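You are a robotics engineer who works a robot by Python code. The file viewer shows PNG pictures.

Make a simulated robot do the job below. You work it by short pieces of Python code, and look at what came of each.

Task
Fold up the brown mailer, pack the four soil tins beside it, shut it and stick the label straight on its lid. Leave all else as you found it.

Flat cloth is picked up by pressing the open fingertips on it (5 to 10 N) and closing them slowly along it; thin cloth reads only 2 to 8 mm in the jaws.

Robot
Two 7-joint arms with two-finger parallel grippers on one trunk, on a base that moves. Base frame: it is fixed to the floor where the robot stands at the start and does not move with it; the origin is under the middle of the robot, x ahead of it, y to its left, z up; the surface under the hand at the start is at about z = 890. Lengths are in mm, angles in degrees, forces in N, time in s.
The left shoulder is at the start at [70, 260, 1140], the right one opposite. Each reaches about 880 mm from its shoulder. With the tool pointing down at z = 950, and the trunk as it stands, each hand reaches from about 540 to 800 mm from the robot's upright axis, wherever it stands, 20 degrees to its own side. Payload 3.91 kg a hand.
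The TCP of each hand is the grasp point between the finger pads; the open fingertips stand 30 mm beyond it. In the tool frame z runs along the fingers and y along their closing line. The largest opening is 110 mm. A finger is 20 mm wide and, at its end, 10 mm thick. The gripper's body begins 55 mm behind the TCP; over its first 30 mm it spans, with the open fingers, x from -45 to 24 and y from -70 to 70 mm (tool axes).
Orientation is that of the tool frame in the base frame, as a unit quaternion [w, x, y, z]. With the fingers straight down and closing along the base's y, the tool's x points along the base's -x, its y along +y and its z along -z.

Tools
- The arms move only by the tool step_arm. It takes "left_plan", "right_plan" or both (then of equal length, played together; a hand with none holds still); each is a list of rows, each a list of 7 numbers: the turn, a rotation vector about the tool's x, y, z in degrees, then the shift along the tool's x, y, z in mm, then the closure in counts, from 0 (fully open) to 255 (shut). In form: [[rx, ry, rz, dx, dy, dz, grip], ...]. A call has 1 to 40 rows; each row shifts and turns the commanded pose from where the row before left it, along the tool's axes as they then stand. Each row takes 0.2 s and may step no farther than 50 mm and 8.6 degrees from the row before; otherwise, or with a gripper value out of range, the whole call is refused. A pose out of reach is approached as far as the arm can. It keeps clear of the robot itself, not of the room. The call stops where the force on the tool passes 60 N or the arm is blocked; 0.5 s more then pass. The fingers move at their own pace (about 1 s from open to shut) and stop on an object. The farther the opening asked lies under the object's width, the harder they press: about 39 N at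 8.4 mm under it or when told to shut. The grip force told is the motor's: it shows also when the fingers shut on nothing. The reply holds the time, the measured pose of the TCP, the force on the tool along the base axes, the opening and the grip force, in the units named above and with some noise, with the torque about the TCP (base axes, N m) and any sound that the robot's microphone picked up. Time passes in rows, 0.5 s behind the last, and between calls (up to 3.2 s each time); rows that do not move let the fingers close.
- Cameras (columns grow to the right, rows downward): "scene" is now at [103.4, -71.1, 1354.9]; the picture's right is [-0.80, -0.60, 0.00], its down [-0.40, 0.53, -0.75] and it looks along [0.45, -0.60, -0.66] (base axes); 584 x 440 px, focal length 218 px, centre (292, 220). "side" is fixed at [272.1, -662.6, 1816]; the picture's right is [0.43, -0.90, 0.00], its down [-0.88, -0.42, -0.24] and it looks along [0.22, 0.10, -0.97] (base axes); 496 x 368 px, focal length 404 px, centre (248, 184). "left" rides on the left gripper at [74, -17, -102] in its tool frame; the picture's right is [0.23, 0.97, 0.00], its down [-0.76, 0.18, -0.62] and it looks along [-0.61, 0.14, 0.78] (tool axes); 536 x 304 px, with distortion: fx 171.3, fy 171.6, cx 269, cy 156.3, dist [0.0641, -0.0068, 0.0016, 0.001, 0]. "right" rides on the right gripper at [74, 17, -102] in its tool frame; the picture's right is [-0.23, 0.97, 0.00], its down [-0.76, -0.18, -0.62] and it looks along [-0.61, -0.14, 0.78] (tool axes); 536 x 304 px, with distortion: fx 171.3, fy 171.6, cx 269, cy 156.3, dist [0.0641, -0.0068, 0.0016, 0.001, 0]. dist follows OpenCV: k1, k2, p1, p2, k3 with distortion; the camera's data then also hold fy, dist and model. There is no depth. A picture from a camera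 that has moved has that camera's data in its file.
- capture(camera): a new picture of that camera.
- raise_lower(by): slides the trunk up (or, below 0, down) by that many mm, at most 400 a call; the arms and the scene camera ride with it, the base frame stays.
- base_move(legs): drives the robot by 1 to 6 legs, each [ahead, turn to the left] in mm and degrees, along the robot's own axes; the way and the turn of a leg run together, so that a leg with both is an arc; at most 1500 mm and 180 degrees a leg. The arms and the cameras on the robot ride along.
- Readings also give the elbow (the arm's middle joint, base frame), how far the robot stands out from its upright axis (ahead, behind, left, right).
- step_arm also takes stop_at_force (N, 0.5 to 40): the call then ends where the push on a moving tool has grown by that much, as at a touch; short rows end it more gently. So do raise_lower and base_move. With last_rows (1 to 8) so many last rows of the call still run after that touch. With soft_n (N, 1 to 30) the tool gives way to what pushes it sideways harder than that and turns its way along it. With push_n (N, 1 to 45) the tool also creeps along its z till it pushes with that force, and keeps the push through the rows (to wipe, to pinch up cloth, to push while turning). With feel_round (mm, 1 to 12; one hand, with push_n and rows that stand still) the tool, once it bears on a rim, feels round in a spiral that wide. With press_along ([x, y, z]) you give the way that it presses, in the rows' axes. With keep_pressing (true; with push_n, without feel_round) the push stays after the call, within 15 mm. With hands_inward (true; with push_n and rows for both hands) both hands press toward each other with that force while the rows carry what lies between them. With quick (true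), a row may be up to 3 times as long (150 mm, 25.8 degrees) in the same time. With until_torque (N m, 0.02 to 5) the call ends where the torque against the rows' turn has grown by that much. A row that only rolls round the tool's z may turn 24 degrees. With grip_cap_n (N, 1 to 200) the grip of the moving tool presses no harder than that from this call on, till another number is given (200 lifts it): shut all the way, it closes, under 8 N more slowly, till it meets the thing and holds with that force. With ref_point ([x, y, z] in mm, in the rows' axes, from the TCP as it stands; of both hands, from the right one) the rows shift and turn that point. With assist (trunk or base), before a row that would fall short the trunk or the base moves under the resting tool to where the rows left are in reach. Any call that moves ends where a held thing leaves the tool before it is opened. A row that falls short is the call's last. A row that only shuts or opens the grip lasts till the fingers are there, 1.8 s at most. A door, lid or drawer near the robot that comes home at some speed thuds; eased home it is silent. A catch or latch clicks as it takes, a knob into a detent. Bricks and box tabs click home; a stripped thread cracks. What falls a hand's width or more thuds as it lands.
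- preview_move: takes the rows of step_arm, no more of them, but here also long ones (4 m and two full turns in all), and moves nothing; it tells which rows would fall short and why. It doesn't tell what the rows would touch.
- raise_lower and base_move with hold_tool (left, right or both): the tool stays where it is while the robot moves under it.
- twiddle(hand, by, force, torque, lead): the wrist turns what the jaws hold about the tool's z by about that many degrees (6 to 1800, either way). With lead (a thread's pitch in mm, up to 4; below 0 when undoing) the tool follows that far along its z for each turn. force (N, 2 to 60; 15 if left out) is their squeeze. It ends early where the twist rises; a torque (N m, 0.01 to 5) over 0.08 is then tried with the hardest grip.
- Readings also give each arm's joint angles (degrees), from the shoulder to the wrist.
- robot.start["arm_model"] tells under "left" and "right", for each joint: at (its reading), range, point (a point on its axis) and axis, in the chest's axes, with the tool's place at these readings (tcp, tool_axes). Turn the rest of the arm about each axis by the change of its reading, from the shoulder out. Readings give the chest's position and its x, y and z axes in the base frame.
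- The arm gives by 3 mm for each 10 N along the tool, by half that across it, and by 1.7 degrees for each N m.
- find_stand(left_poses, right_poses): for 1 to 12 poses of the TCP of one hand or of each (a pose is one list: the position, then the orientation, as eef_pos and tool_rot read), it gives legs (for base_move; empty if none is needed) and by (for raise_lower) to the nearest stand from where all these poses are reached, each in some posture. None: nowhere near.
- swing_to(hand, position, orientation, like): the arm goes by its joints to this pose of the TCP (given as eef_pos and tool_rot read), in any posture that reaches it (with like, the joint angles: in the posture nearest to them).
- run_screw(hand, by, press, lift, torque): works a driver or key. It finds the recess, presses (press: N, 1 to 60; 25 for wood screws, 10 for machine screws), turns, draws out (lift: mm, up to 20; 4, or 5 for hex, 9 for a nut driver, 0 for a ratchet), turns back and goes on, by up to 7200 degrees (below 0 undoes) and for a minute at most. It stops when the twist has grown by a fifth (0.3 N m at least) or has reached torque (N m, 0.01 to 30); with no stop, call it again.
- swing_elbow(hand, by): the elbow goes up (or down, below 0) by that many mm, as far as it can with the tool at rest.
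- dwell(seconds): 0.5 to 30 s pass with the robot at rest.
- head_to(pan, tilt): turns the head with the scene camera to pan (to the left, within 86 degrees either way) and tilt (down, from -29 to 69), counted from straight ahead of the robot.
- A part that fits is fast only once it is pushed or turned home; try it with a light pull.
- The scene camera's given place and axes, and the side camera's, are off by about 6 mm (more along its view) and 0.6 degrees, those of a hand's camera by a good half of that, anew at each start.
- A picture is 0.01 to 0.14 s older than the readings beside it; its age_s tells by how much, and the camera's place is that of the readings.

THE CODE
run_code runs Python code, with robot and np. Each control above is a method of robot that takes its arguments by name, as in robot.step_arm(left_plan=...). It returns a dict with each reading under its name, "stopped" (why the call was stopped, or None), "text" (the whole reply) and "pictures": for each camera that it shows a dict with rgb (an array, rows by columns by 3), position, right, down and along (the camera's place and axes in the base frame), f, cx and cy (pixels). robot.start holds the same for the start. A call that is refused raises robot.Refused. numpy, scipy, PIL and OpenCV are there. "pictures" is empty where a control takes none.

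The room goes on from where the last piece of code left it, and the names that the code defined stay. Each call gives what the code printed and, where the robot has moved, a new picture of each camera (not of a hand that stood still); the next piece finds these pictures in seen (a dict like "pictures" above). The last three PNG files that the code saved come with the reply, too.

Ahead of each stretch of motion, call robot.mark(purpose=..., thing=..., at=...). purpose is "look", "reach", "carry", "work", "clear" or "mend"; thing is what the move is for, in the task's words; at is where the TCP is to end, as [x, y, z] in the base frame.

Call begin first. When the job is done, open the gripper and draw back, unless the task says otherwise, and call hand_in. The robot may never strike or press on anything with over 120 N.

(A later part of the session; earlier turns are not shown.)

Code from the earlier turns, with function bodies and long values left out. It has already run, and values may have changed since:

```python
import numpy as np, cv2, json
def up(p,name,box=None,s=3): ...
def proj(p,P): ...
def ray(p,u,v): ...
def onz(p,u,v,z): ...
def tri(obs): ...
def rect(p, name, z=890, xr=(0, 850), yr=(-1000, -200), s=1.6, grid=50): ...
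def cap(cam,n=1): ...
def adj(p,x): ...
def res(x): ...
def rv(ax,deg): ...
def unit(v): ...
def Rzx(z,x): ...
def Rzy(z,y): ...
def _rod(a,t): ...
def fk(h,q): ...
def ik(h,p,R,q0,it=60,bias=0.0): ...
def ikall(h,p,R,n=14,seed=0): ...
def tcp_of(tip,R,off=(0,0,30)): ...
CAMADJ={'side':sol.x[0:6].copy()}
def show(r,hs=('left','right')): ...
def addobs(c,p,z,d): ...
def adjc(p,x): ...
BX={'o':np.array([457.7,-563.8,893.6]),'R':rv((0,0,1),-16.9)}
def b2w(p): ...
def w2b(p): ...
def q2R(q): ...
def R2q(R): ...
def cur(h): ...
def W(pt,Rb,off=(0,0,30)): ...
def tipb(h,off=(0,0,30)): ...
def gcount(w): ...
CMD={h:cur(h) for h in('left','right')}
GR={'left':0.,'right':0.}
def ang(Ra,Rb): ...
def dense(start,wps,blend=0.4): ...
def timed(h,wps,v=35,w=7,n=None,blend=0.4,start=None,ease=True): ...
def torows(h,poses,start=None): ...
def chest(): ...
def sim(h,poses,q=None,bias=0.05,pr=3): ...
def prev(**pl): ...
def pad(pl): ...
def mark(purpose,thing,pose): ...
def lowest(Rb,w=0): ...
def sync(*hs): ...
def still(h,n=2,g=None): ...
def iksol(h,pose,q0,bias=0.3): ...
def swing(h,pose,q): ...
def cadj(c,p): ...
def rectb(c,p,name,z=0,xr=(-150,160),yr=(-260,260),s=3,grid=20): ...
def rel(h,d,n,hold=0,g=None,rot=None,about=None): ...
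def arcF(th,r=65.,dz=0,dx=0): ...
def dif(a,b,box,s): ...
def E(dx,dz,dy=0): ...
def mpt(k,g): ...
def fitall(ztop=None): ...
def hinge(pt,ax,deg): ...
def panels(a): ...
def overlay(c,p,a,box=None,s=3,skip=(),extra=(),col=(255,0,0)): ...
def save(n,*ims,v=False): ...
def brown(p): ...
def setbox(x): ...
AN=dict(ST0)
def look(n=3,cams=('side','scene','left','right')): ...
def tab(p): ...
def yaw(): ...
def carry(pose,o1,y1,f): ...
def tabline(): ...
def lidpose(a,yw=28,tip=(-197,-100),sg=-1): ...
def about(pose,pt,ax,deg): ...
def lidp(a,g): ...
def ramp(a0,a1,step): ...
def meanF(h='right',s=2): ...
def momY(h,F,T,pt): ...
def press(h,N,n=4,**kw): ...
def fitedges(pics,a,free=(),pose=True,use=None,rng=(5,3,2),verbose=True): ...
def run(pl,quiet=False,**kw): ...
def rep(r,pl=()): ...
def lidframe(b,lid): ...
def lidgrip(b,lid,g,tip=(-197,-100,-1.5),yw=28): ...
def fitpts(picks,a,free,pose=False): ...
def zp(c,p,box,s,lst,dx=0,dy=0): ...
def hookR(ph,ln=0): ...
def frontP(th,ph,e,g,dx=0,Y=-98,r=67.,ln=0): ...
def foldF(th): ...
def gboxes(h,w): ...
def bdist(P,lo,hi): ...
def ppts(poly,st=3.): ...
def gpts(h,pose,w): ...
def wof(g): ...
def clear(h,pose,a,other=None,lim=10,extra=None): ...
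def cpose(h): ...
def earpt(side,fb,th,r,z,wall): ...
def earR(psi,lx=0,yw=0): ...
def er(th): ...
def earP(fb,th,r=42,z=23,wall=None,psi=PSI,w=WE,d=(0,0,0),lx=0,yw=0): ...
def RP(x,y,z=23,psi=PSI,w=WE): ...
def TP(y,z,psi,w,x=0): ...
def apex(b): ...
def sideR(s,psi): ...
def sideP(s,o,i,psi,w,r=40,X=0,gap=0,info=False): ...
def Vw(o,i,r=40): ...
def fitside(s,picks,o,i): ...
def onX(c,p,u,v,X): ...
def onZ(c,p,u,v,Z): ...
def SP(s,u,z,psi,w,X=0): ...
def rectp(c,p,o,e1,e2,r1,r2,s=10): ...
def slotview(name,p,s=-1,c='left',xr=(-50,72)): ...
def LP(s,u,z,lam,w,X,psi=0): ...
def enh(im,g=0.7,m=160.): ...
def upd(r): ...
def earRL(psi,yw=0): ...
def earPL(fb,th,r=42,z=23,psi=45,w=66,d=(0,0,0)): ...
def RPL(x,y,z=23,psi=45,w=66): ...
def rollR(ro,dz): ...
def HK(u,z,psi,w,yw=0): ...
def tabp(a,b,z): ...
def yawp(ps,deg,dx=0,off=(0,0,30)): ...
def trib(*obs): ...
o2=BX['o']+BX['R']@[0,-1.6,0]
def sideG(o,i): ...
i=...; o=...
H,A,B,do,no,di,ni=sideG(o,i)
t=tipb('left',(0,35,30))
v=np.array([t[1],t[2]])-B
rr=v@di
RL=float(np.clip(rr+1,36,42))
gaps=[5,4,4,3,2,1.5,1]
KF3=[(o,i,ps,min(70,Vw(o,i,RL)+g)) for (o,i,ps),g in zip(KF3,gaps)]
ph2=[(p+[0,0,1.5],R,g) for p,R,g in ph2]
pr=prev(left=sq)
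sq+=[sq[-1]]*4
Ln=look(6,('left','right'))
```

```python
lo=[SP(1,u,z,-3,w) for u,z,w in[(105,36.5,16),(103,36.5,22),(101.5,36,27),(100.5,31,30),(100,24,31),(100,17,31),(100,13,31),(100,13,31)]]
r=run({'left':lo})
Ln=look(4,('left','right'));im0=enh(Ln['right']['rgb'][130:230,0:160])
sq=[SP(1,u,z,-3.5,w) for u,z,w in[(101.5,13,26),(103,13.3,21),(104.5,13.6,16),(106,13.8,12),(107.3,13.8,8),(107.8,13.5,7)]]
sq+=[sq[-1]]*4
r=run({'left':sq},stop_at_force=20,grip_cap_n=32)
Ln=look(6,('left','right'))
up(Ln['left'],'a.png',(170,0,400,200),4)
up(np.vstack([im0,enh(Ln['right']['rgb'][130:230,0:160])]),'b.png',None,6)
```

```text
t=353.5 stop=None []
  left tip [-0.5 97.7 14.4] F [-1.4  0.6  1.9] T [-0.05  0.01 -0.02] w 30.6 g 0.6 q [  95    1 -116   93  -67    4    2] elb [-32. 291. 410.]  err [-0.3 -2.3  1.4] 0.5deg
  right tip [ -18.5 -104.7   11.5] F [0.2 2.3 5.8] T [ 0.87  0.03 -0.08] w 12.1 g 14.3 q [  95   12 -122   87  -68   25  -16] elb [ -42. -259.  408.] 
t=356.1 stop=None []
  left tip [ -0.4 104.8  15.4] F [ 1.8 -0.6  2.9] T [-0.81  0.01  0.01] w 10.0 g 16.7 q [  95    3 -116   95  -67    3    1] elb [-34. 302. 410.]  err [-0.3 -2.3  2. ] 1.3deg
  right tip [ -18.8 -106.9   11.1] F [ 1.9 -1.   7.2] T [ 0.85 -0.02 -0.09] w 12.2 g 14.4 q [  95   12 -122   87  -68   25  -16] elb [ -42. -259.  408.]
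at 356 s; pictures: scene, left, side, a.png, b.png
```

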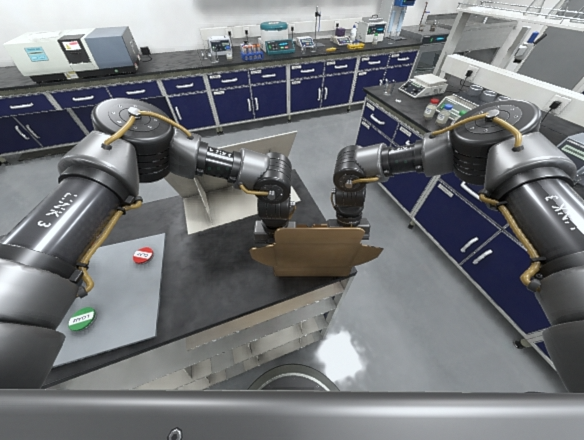

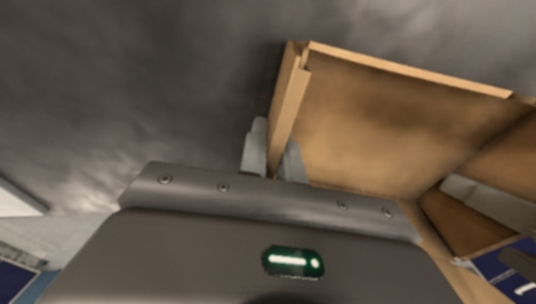

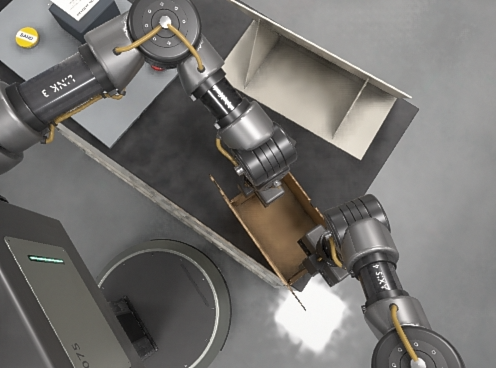

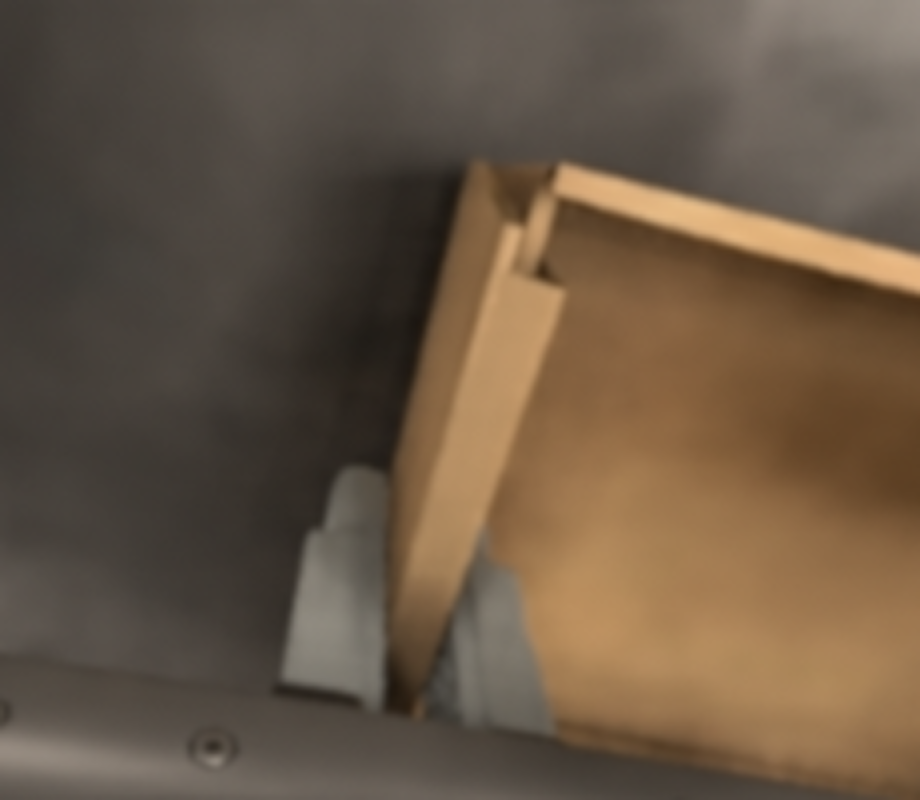

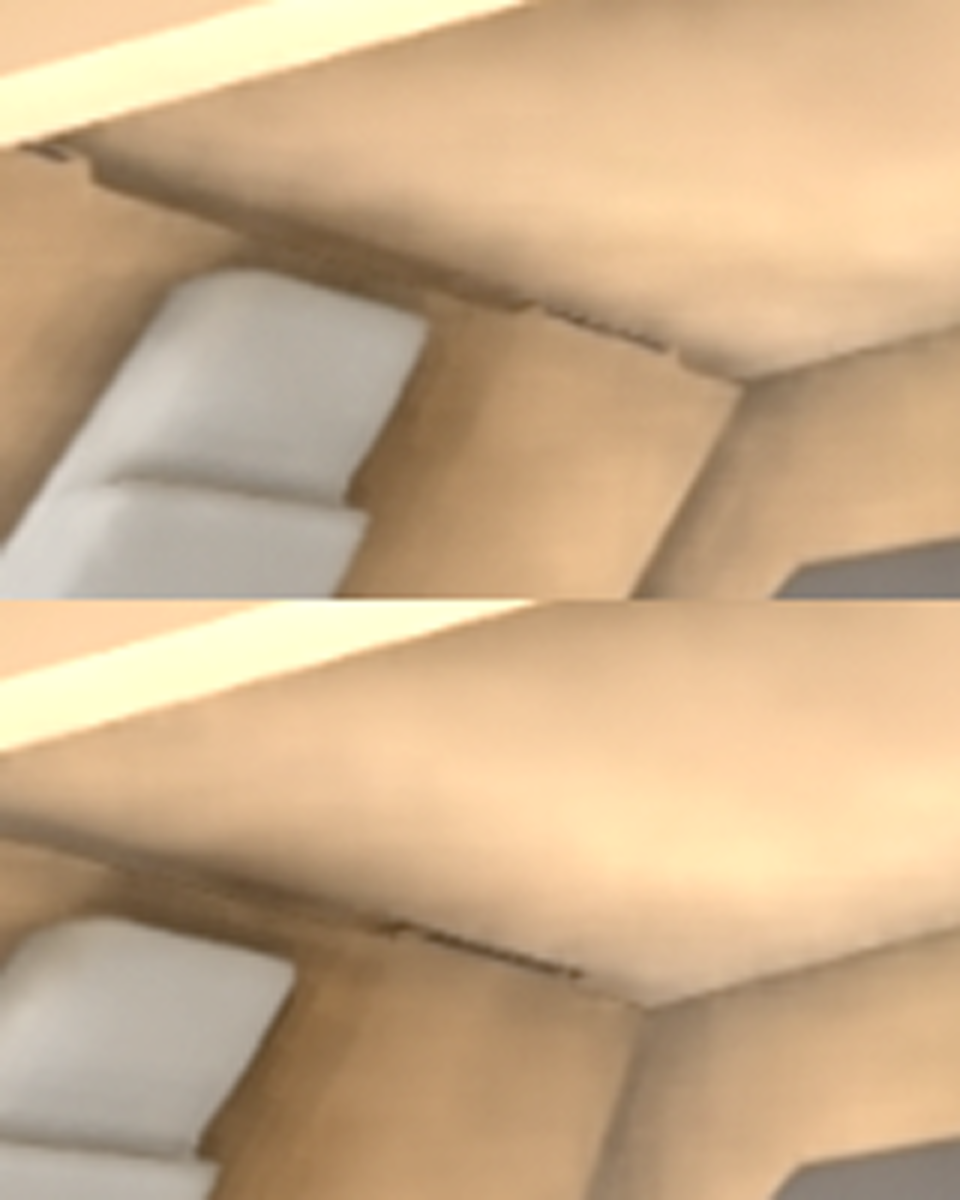

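```python
sw=rel('left',(0,0,-12),6,hold=3)
r=run({'left':sw},stop_at_force=28)
Ln=look(6,('left','right'));im1=enh(Ln['right']['rgb'][130:230,0:160])
up(Ln['left'],'a.png',(240,20,340,110),9)
up(im1,'b.png',None,6)
```

```text
t=358.1 stop=None ['heard: click, click']
  left tip [1.000e-01 1.055e+02 1.260e+01] F [-0.6  0.1 23.2] T [-0.88  0.01 -0.04] w 9.9 g 16.8 q [  94    3 -116   95  -66    2    1] elb [-31. 301. 410.]  err [ 0.  -1.4 11.2] 1.6deg
  right tip [ -18.9 -106.8   11.1] F [ 4.4 -0.4  5.3] T [ 0.81  0.12 -0.09] w 12.2 g 14.4 q [  95   12 -122   87  -68   25  -16] elb [ -39. -260.  407.]
at 358 s; pictures: scene, left, side, a.png, b.png
```

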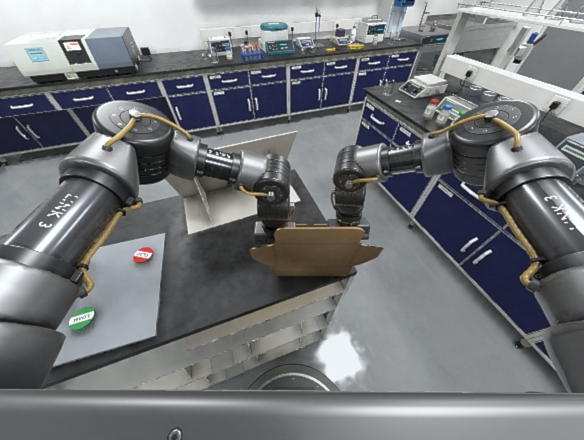

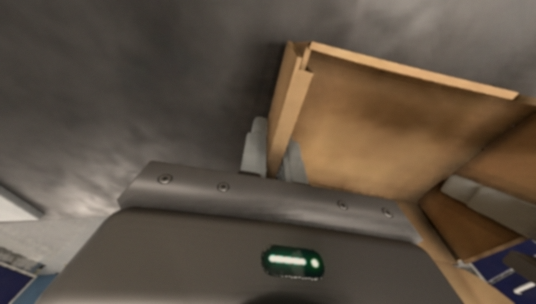

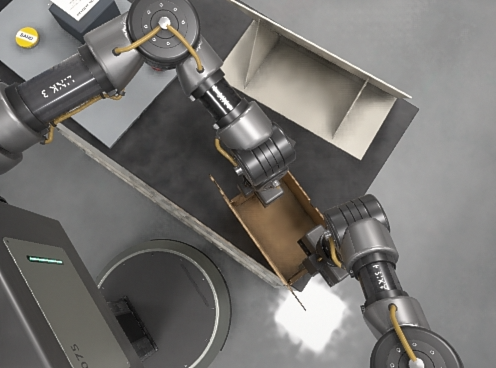

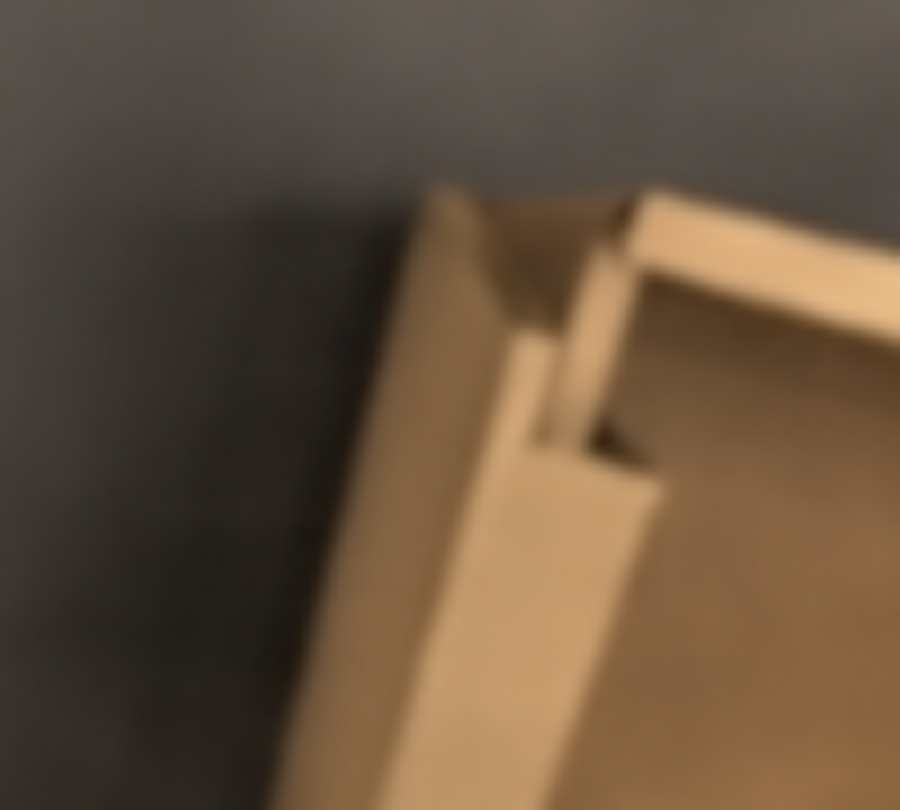

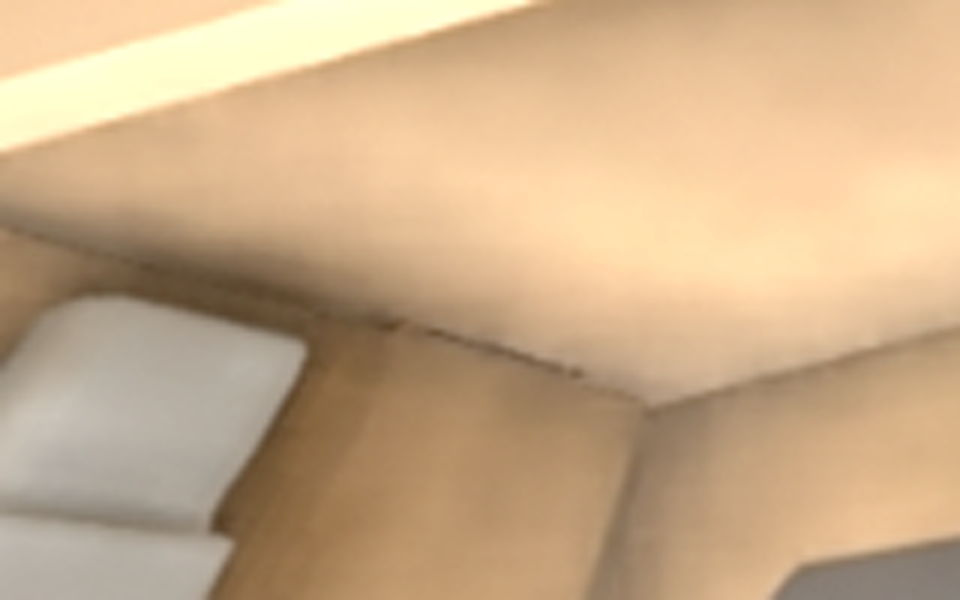

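```python
def mv(ps,d): return (ps[0]+BX['R']@np.array(d,float),ps[1],ps[2])
l0=cpose('left');r0=cpose('right')
zl=(cur('left')[0]-l0[0])[2];zr=(cur('right')[0]-r0[0])[2];print(zl,zr)
D=np.array([10,65,0.])
fs=[0,0,0,0.03,0.12,0.27,0.45,0.63,0.8,0.93,1,1,1,1]
up_=[0.35,0.7,1,1,1,1,1,1,1,1,1,0.9,0.7,0.5];lift=[0,1,3,5,6,6,6,6,6,5,3,1,0,0]
pl=[mv(l0,D*f+[0,0,(zl*u if i<11 else zl-3*(1-u)*2)+z]) for i,(f,u,z) in enumerate(zip(fs,up_,lift))]
prr=[mv(r0,D*f+[0,0,(zr*u if i<11 else zr-3*(1-u)*2)+z]) for i,(f,u,z) in enumerate(zip(fs,up_,lift))]
pr=prev(left=pl,right=prr)
if 'every row' in pr['text']:
    mark('carry','brown mailer',prr[-1])
    r=run({'left':pl+[pl[-1]],'right':prr+[prr[-1]]})
    o2=BX['o']+BX['R']@D;setbox([o2[0],o2[1],yaw()]);rep(r)
    Ln=look(4)
    AN.update(oL=90,iL=180,eFL=90,eBL=90)
    save('a.png',overlay('left',Ln['left'],AN,s=2),overlay('right',Ln['right'],AN,s=2),v=True)
```

```text
11.173122816417958 3.428306915699409
every row is in reach
t=361.2 stop=None []
  left tip [  9.1 170.9  11.2] F [1.8 1.4 3.5] T [-0.96  0.03  0.03] w 10.2 g 18.5 q [  96   12 -119   99  -65    1   -3] elb [-39. 359. 414.]  err [-0.9 -1.4  1.6] 1.0deg
  right tip [ -8.3 -41.1  11.3] F [-1.5 -0.2  5.9] T [ 0.81  0.   -0.1 ] w 12.2 g 14.3 q [  94    2 -122   78  -69   29  -15] elb [ -32. -200.  402.]  err [1.1 1.9 3.2] 1.7deg
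t=361.2 stop=None []
  left tip [ -0.9 105.9  11.2] F [1.8 1.4 3.5] T [-0.96  0.03  0.03] w 10.2 g 18.5 q [  96   12 -119   99  -65    1   -3] elb [-49. 294. 414.] 
  right tip [ -18.3 -106.1   11.3] F [-1.5 -0.2  5.9] T [ 0.81  0.   -0.1 ] w 12.2 g 14.3 q [  94    2 -122   78  -69   29  -15] elb [ -42. -265.  402.]
at 361 s; pictures: scene, right, left, side, a.png
```

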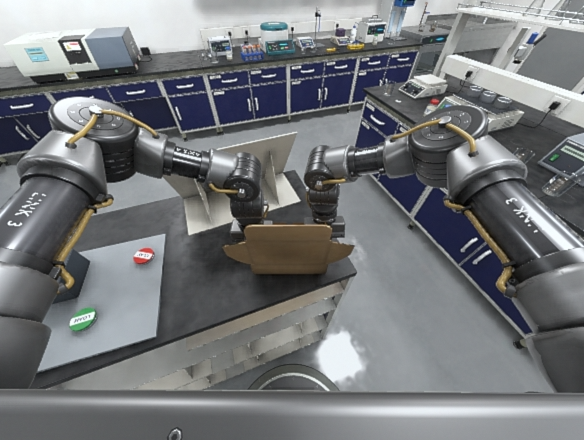

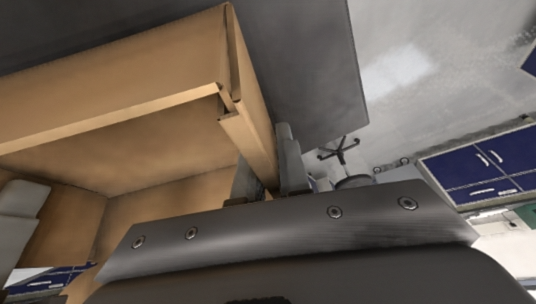

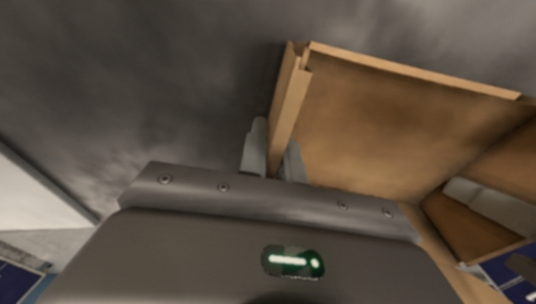

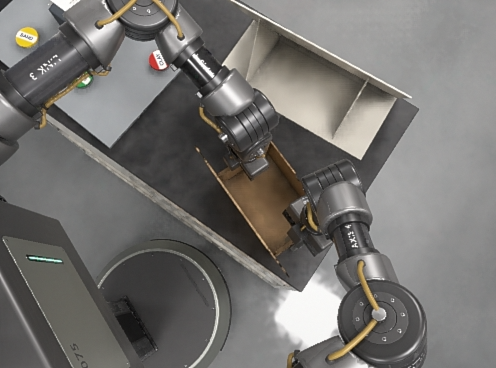

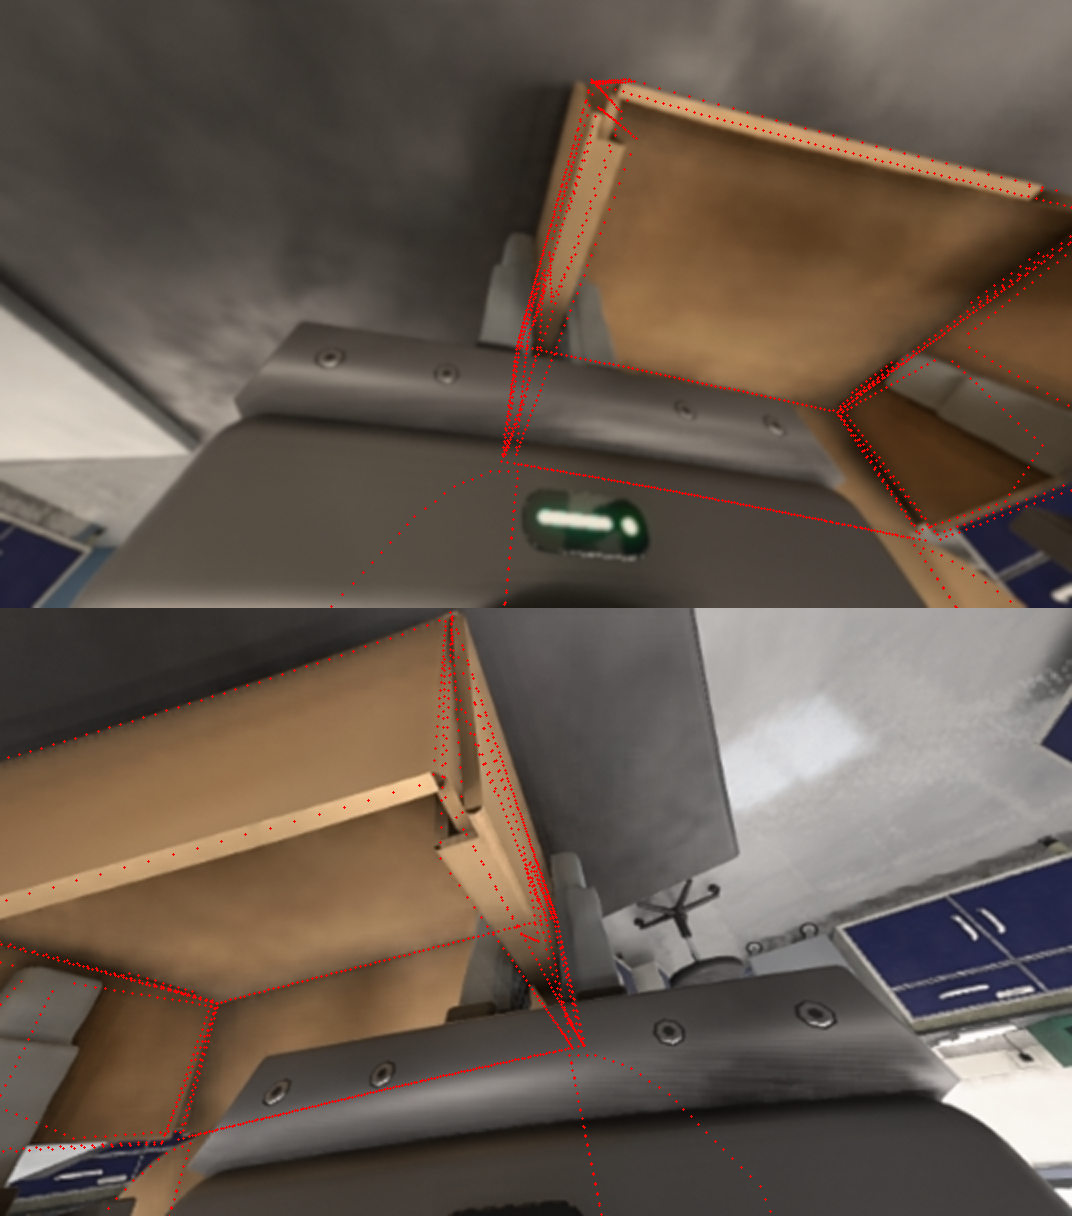

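```python
p0=cpose('right');a0=cur('right')
un=timed('right',[(a0[0],a0[1],gcount(8))],n=2,ease=False)+[(a0[0],a0[1],gcount(17))]*2
wp=[LP(-1,106,20,37,17,-28,-2)]
pp=un+timed('right',wp,v=6,w=4,start=un[-1],ease=False)
cl=[LP(-1,u,20,37,w,-28,ps) for u,w,ps in[(107,13,-3.2),(107.7,9.6,-4.2),(107.7,9.6,-4.2),(107.7,9.6,-4.2)]]
dn=[LP(-1,107.7,z,l,9.6,x,-4.2) for z,l,x in zip(np.linspace(18,-1,11),np.linspace(37,38,11),np.linspace(-28,-31,11))]
pr=prev(right=pp+cl+dn)
if 'every row' in pr['text']:
    mark('work','right side wall of the brown mailer',dn[-1])
    r=run({'right':pp+cl})
    print(ang(cur('right')[1],cl[-1][1]))
    if not r['stopped'] and ang(cur('right')[1],cl[-1][1])<2.5:
        r=run({'right':dn+[dn[-1]]*3},stop_at_force=38)
    Ln=look(8,('left','right'))
    up(Ln['right'],'b.png',(170,20,400,230),4)
    up(enh(Ln['left']['rgb'][100:220,416:536]),'a.png',None,8)
```

```text
every row is in reach
t=364.1 stop=None []
  left tip [ -1.1 106.   11.2] F [-1.2  1.5  4. ] T [-0.95 -0.05  0.06] w 10.3 g 18.4 q [  96   12 -118   99  -65    1   -3] elb [-48. 294. 415.] 
  right tip [ -27.1 -107.5   21.1] F [ 2.8 -1.3 -0.2] T [ 0.35 -0.02 -0.29] w 11.5 g 7.4 q [  92   -9 -137   56  -74   59  -35] elb [ -52. -200.  383.]  err [ 1.1 -0.3  1. ] 1.0deg
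1.0304110281716554
t=367.1 stop=None []
  left tip [ -3.  105.3  10.7] F [2.9 1.6 0.4] T [-0.97  0.02  0.2 ] w 10.3 g 18.4 q [  96   12 -119   99  -65    1   -3] elb [-47. 297. 416.] 
  right tip [ -24.9 -107.7    9.7] F [-7.6 -8.5 31.8] T [ 0.51 -1.63 -0.3 ] w 11.7 g 8.7 q [  91   -8 -135   56  -74   55  -34] elb [ -54. -199.  375.]  err [ 4.8 -0.5 11.7] 3.3deg
at 367 s; pictures: scene, right, side, b.png, a.png
```

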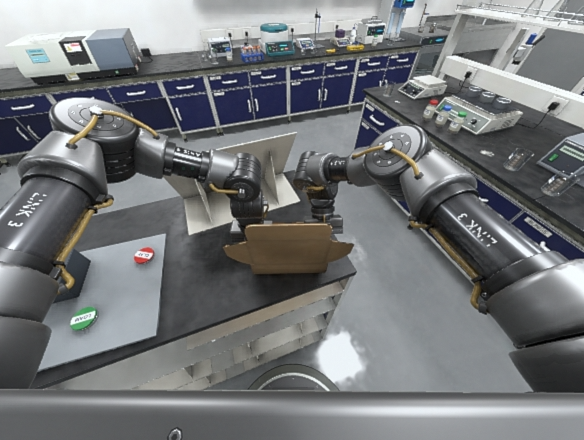

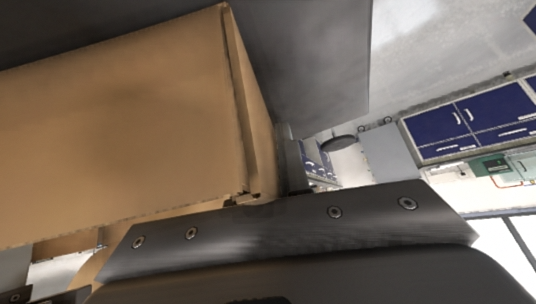

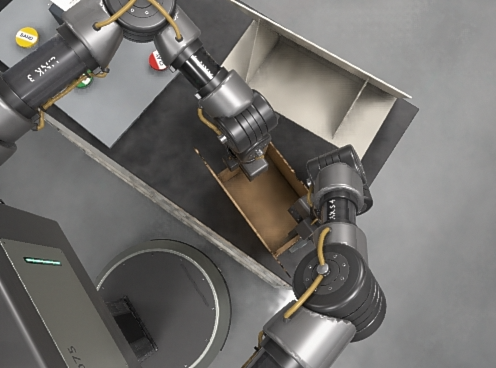

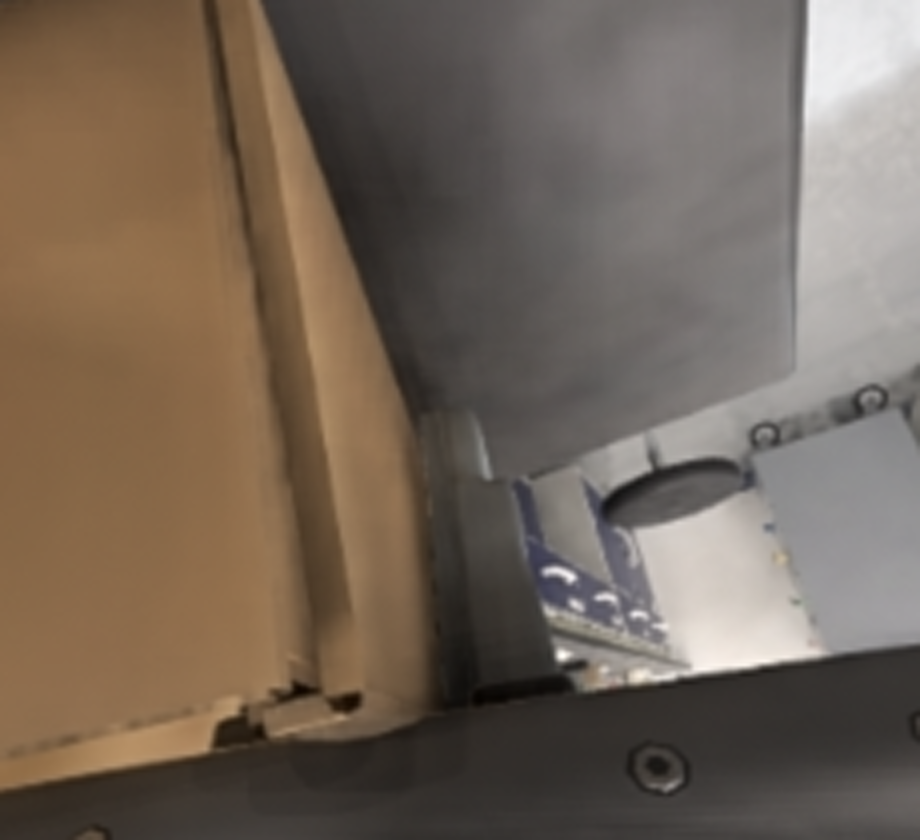

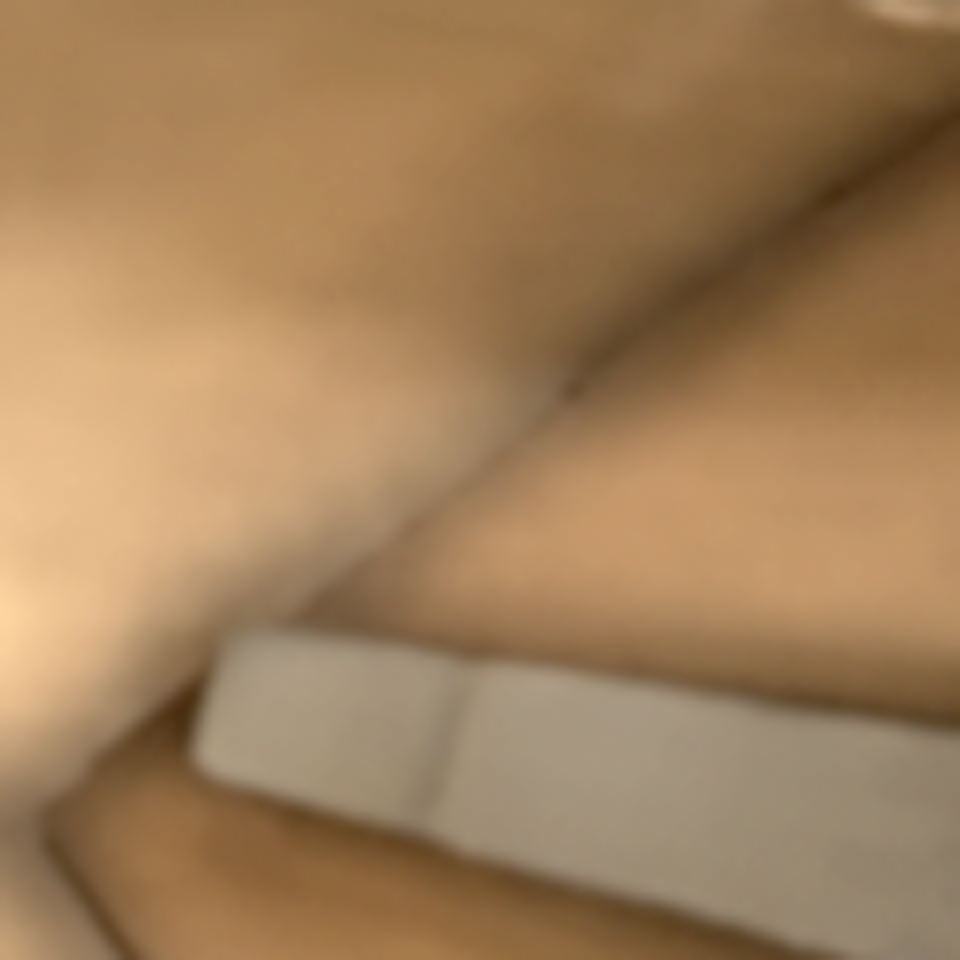

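```python
S0=robot.start['pictures'];print(S0.keys())
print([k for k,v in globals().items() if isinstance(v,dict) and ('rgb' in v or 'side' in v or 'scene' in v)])
up(S0['side'],'a.png',(0,0,230,170),5)
up(S0['scene'],'b.png',None,2)
up(S0['left'],'c.png',None,2)
```

```text
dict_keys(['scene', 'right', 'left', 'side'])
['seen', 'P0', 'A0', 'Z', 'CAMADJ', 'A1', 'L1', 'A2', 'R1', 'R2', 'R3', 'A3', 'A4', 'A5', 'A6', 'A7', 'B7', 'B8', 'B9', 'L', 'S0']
at 367 s; pictures: a.png, b.png, c.png
```

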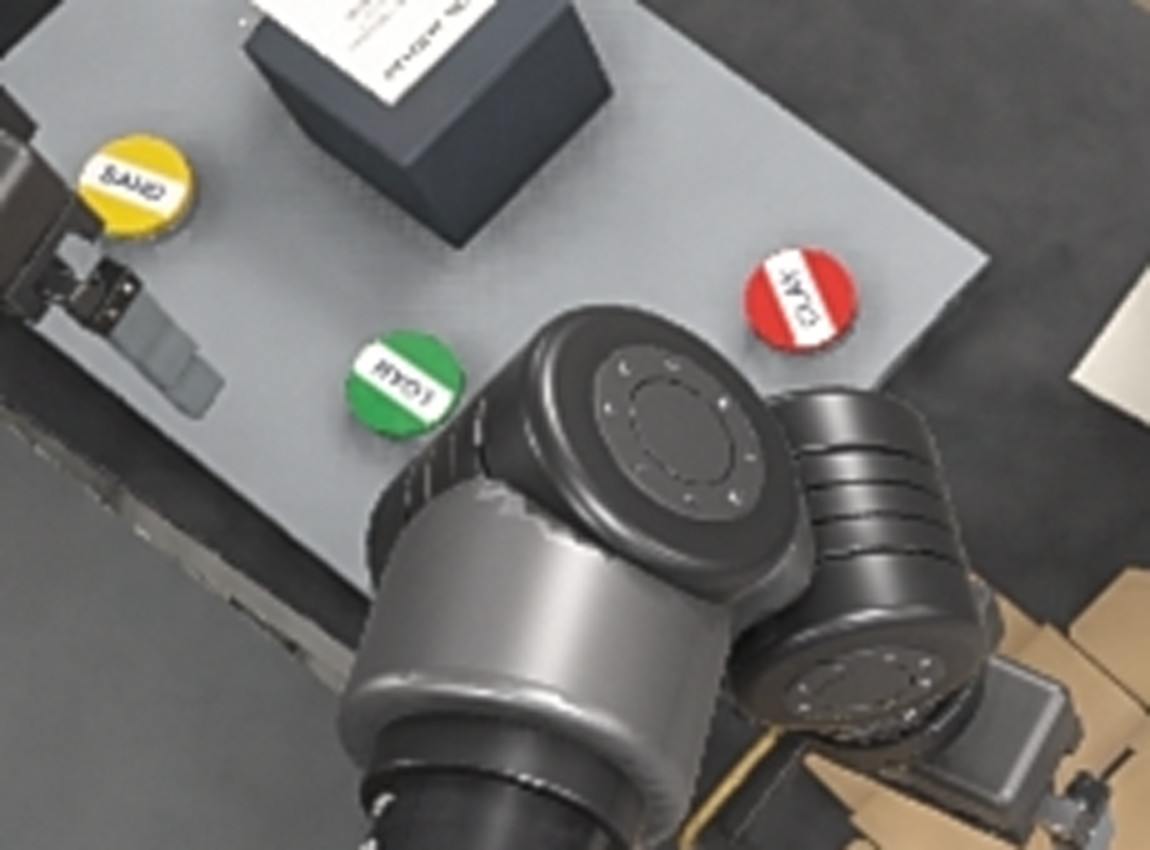

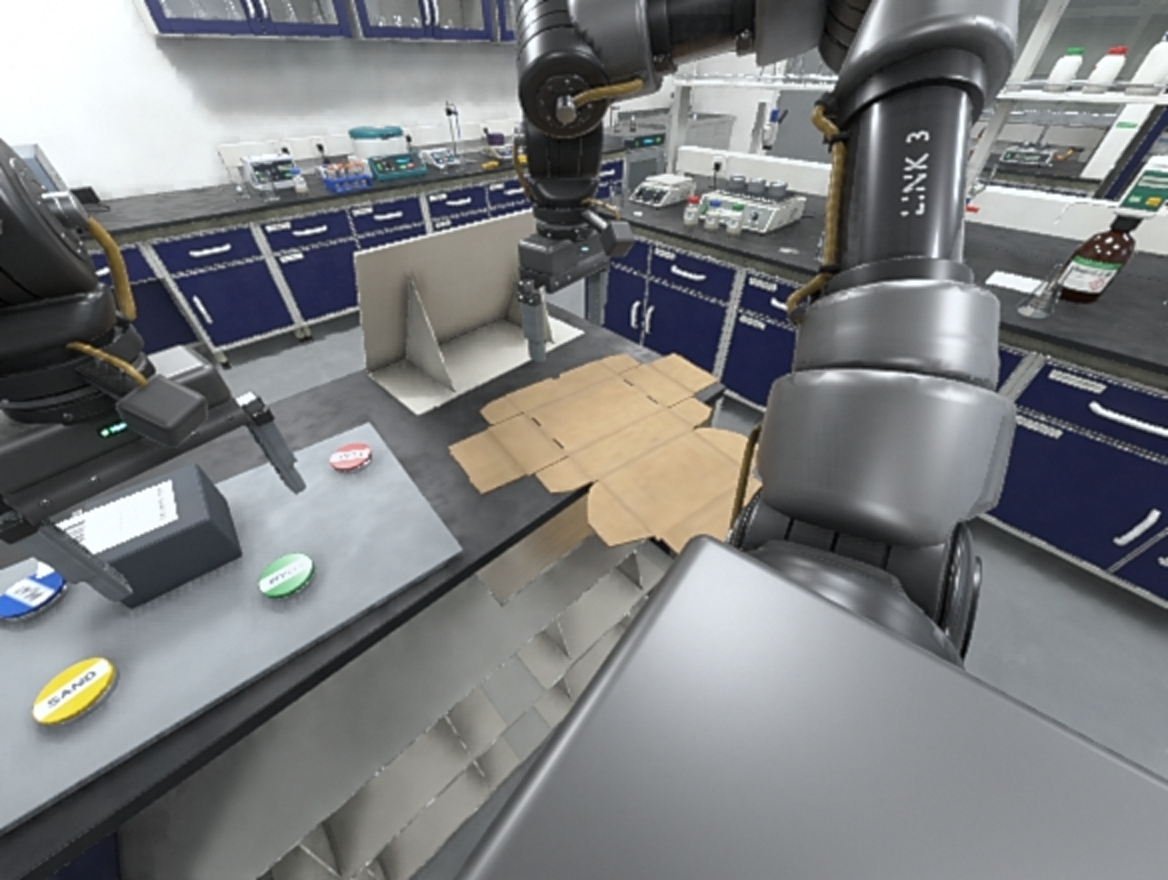

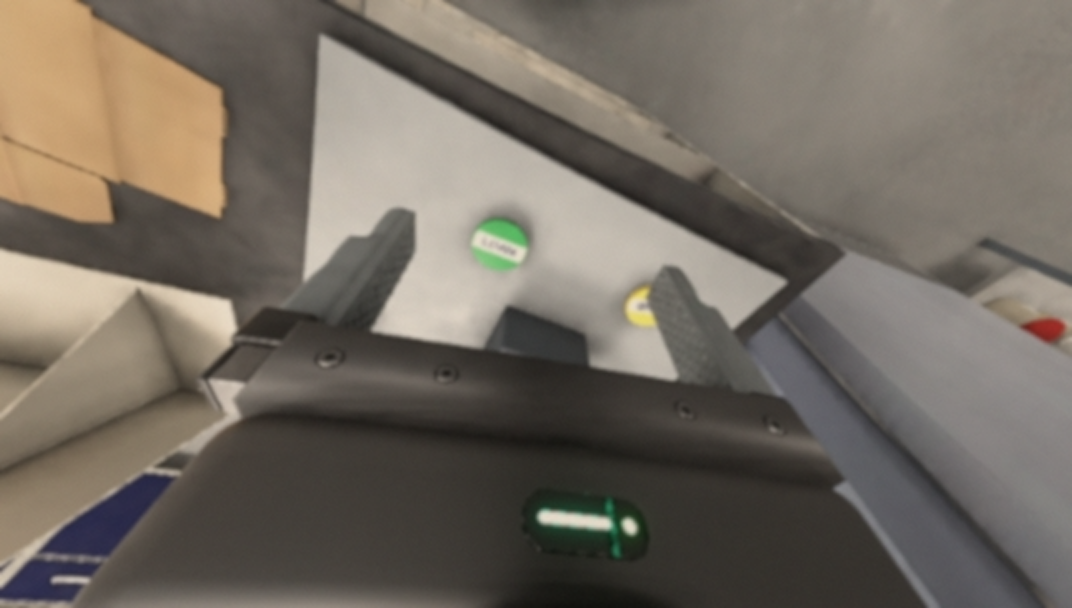

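```python
import inspect
print(AN)
for h in ['left','right']:
    print(h, cur(h)[0], CMD[h][0], GR[h], tipb(h))
```

```text
{'f': 85, 'b': 84, 'lid': 1, 'tuck': 0, 'eFL': 90, 'eFR': 90, 'eBL': 90, 'eBR': 90, 'oL': 90, 'oR': 90, 'iL': 180, 'iR': 180, 'dL': 0, 'dR': 0}
left [ 512.3 -539.4  932.8] [ 516.01754608 -539.25736614  931.7       ] 238.77272727272728 [ -3.02311785 105.34091096  10.7474355 ]
right [ 404.1 -719.4  926.4] [ 400.17583596 -716.62450123  914.65966921] 232.74545454545455 [ -24.90428129 -107.65571506    9.73187074]
at 367 s; pictures: none, as the robot has not moved
```

```python
PK=look(3)
save('a.png',cv2.resize(PK['scene']['rgb'],None,fx=2,fy=2,interpolation=cv2.INTER_CUBIC))
save('b.png',cv2.resize(PK['side']['rgb'],None,fx=2.4,fy=2.4,interpolation=cv2.INTER_CUBIC))
save('c.png',PK['left']['rgb'],PK['right']['rgb'])
print(CAMADJ)
```

```text
{'side': array([ 0.5610085 , -0.42619241, -3.28088427, -0.02398518,  0.07989394,
       -0.30504736]), 'scene': array([-2.21142221, -1.56447007, -4.05576804, -0.01193747, -0.32475992,
       -0.42216492]), 'right': array([-1.17606151, -4.17117003,  3.95873251,  0.33483367, -0.05182915,
        0.3813196 ]), 'left': array([-4.26853421,  1.48485999, -7.37363289,  0.03662949,  0.46974099,
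       -0.06621996])}
at 367 s; pictures: a.png, b.png, c.png
```

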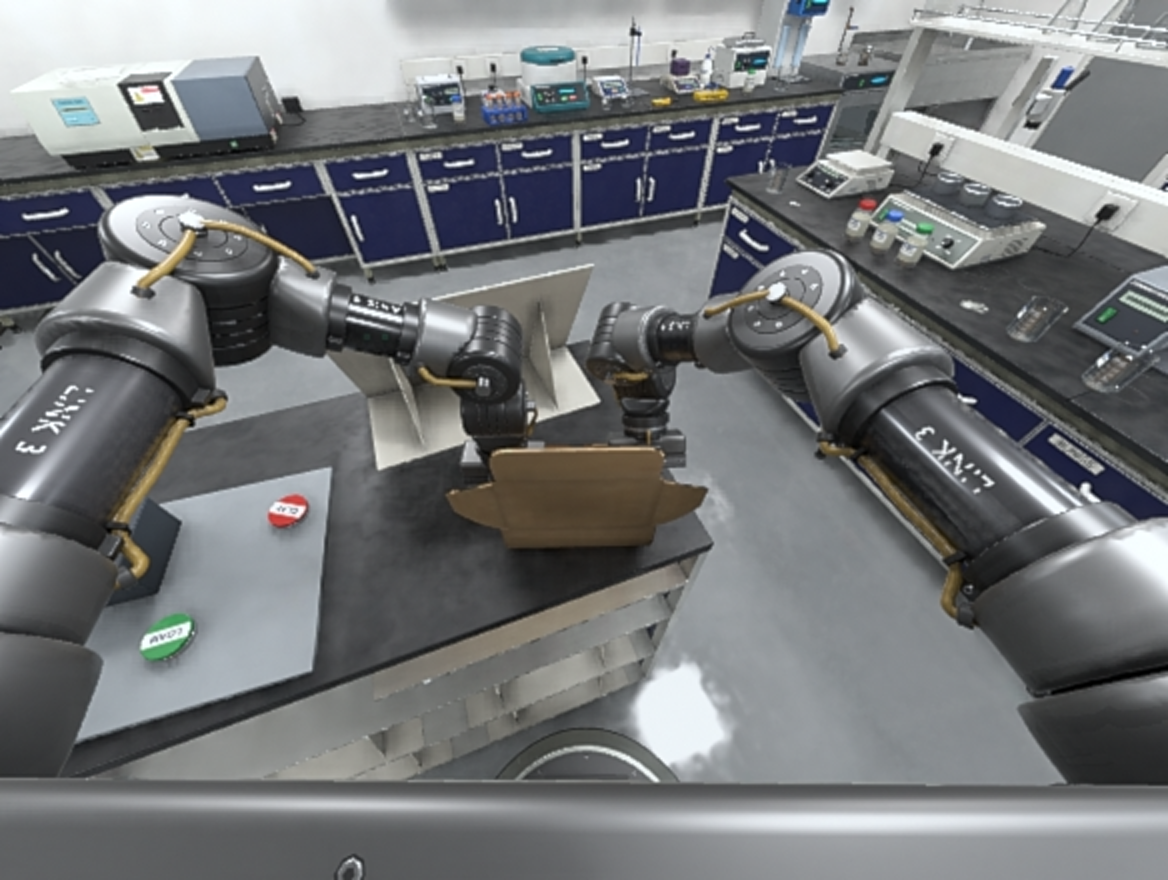

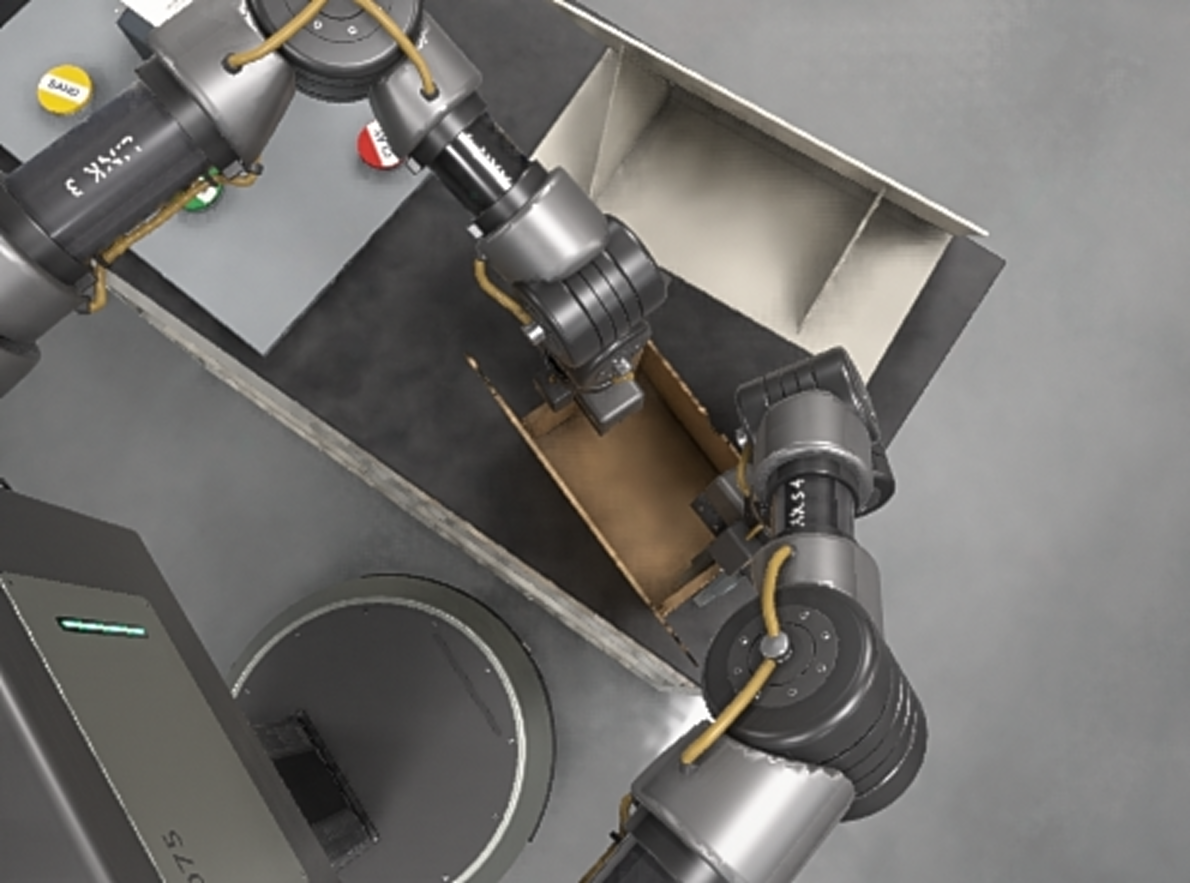

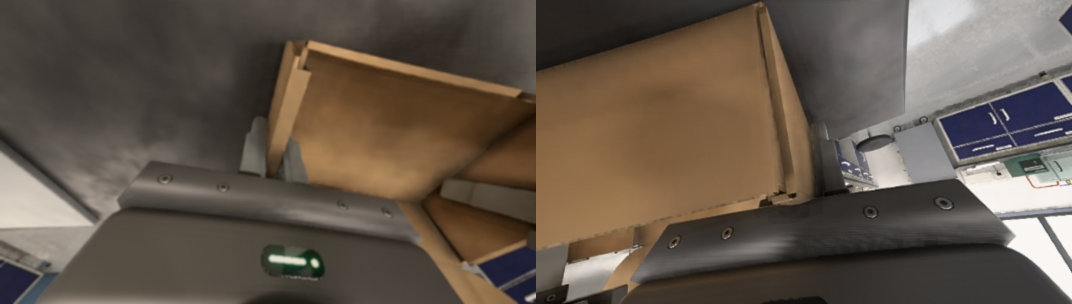

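```python
S0=robot.start['pictures']
up(S0['side'],'a.png',(0,0,220,140),5)
up(S0['scene'],'b.png',(0,170,240,400),5)
up(PK['scene'],'c.png',(0,200,220,380),5)
for c in S0: print(c,S0[c]['position'],S0[c]['along'])
```

```text
scene [ 103.4  -71.1 1354.9] [ 0.4516 -0.6005 -0.6599]
right [ 357.9 -445.3 1214.1] [ 0.6069 -0.1414 -0.7821]
left [ 379.9  -76.8 1216.8] [ 0.6051  0.1436 -0.7831]
side [ 272.1 -662.6 1816. ] [ 0.2172  0.1035 -0.9706]
at 367 s; pictures: a.png, b.png, c.png
```

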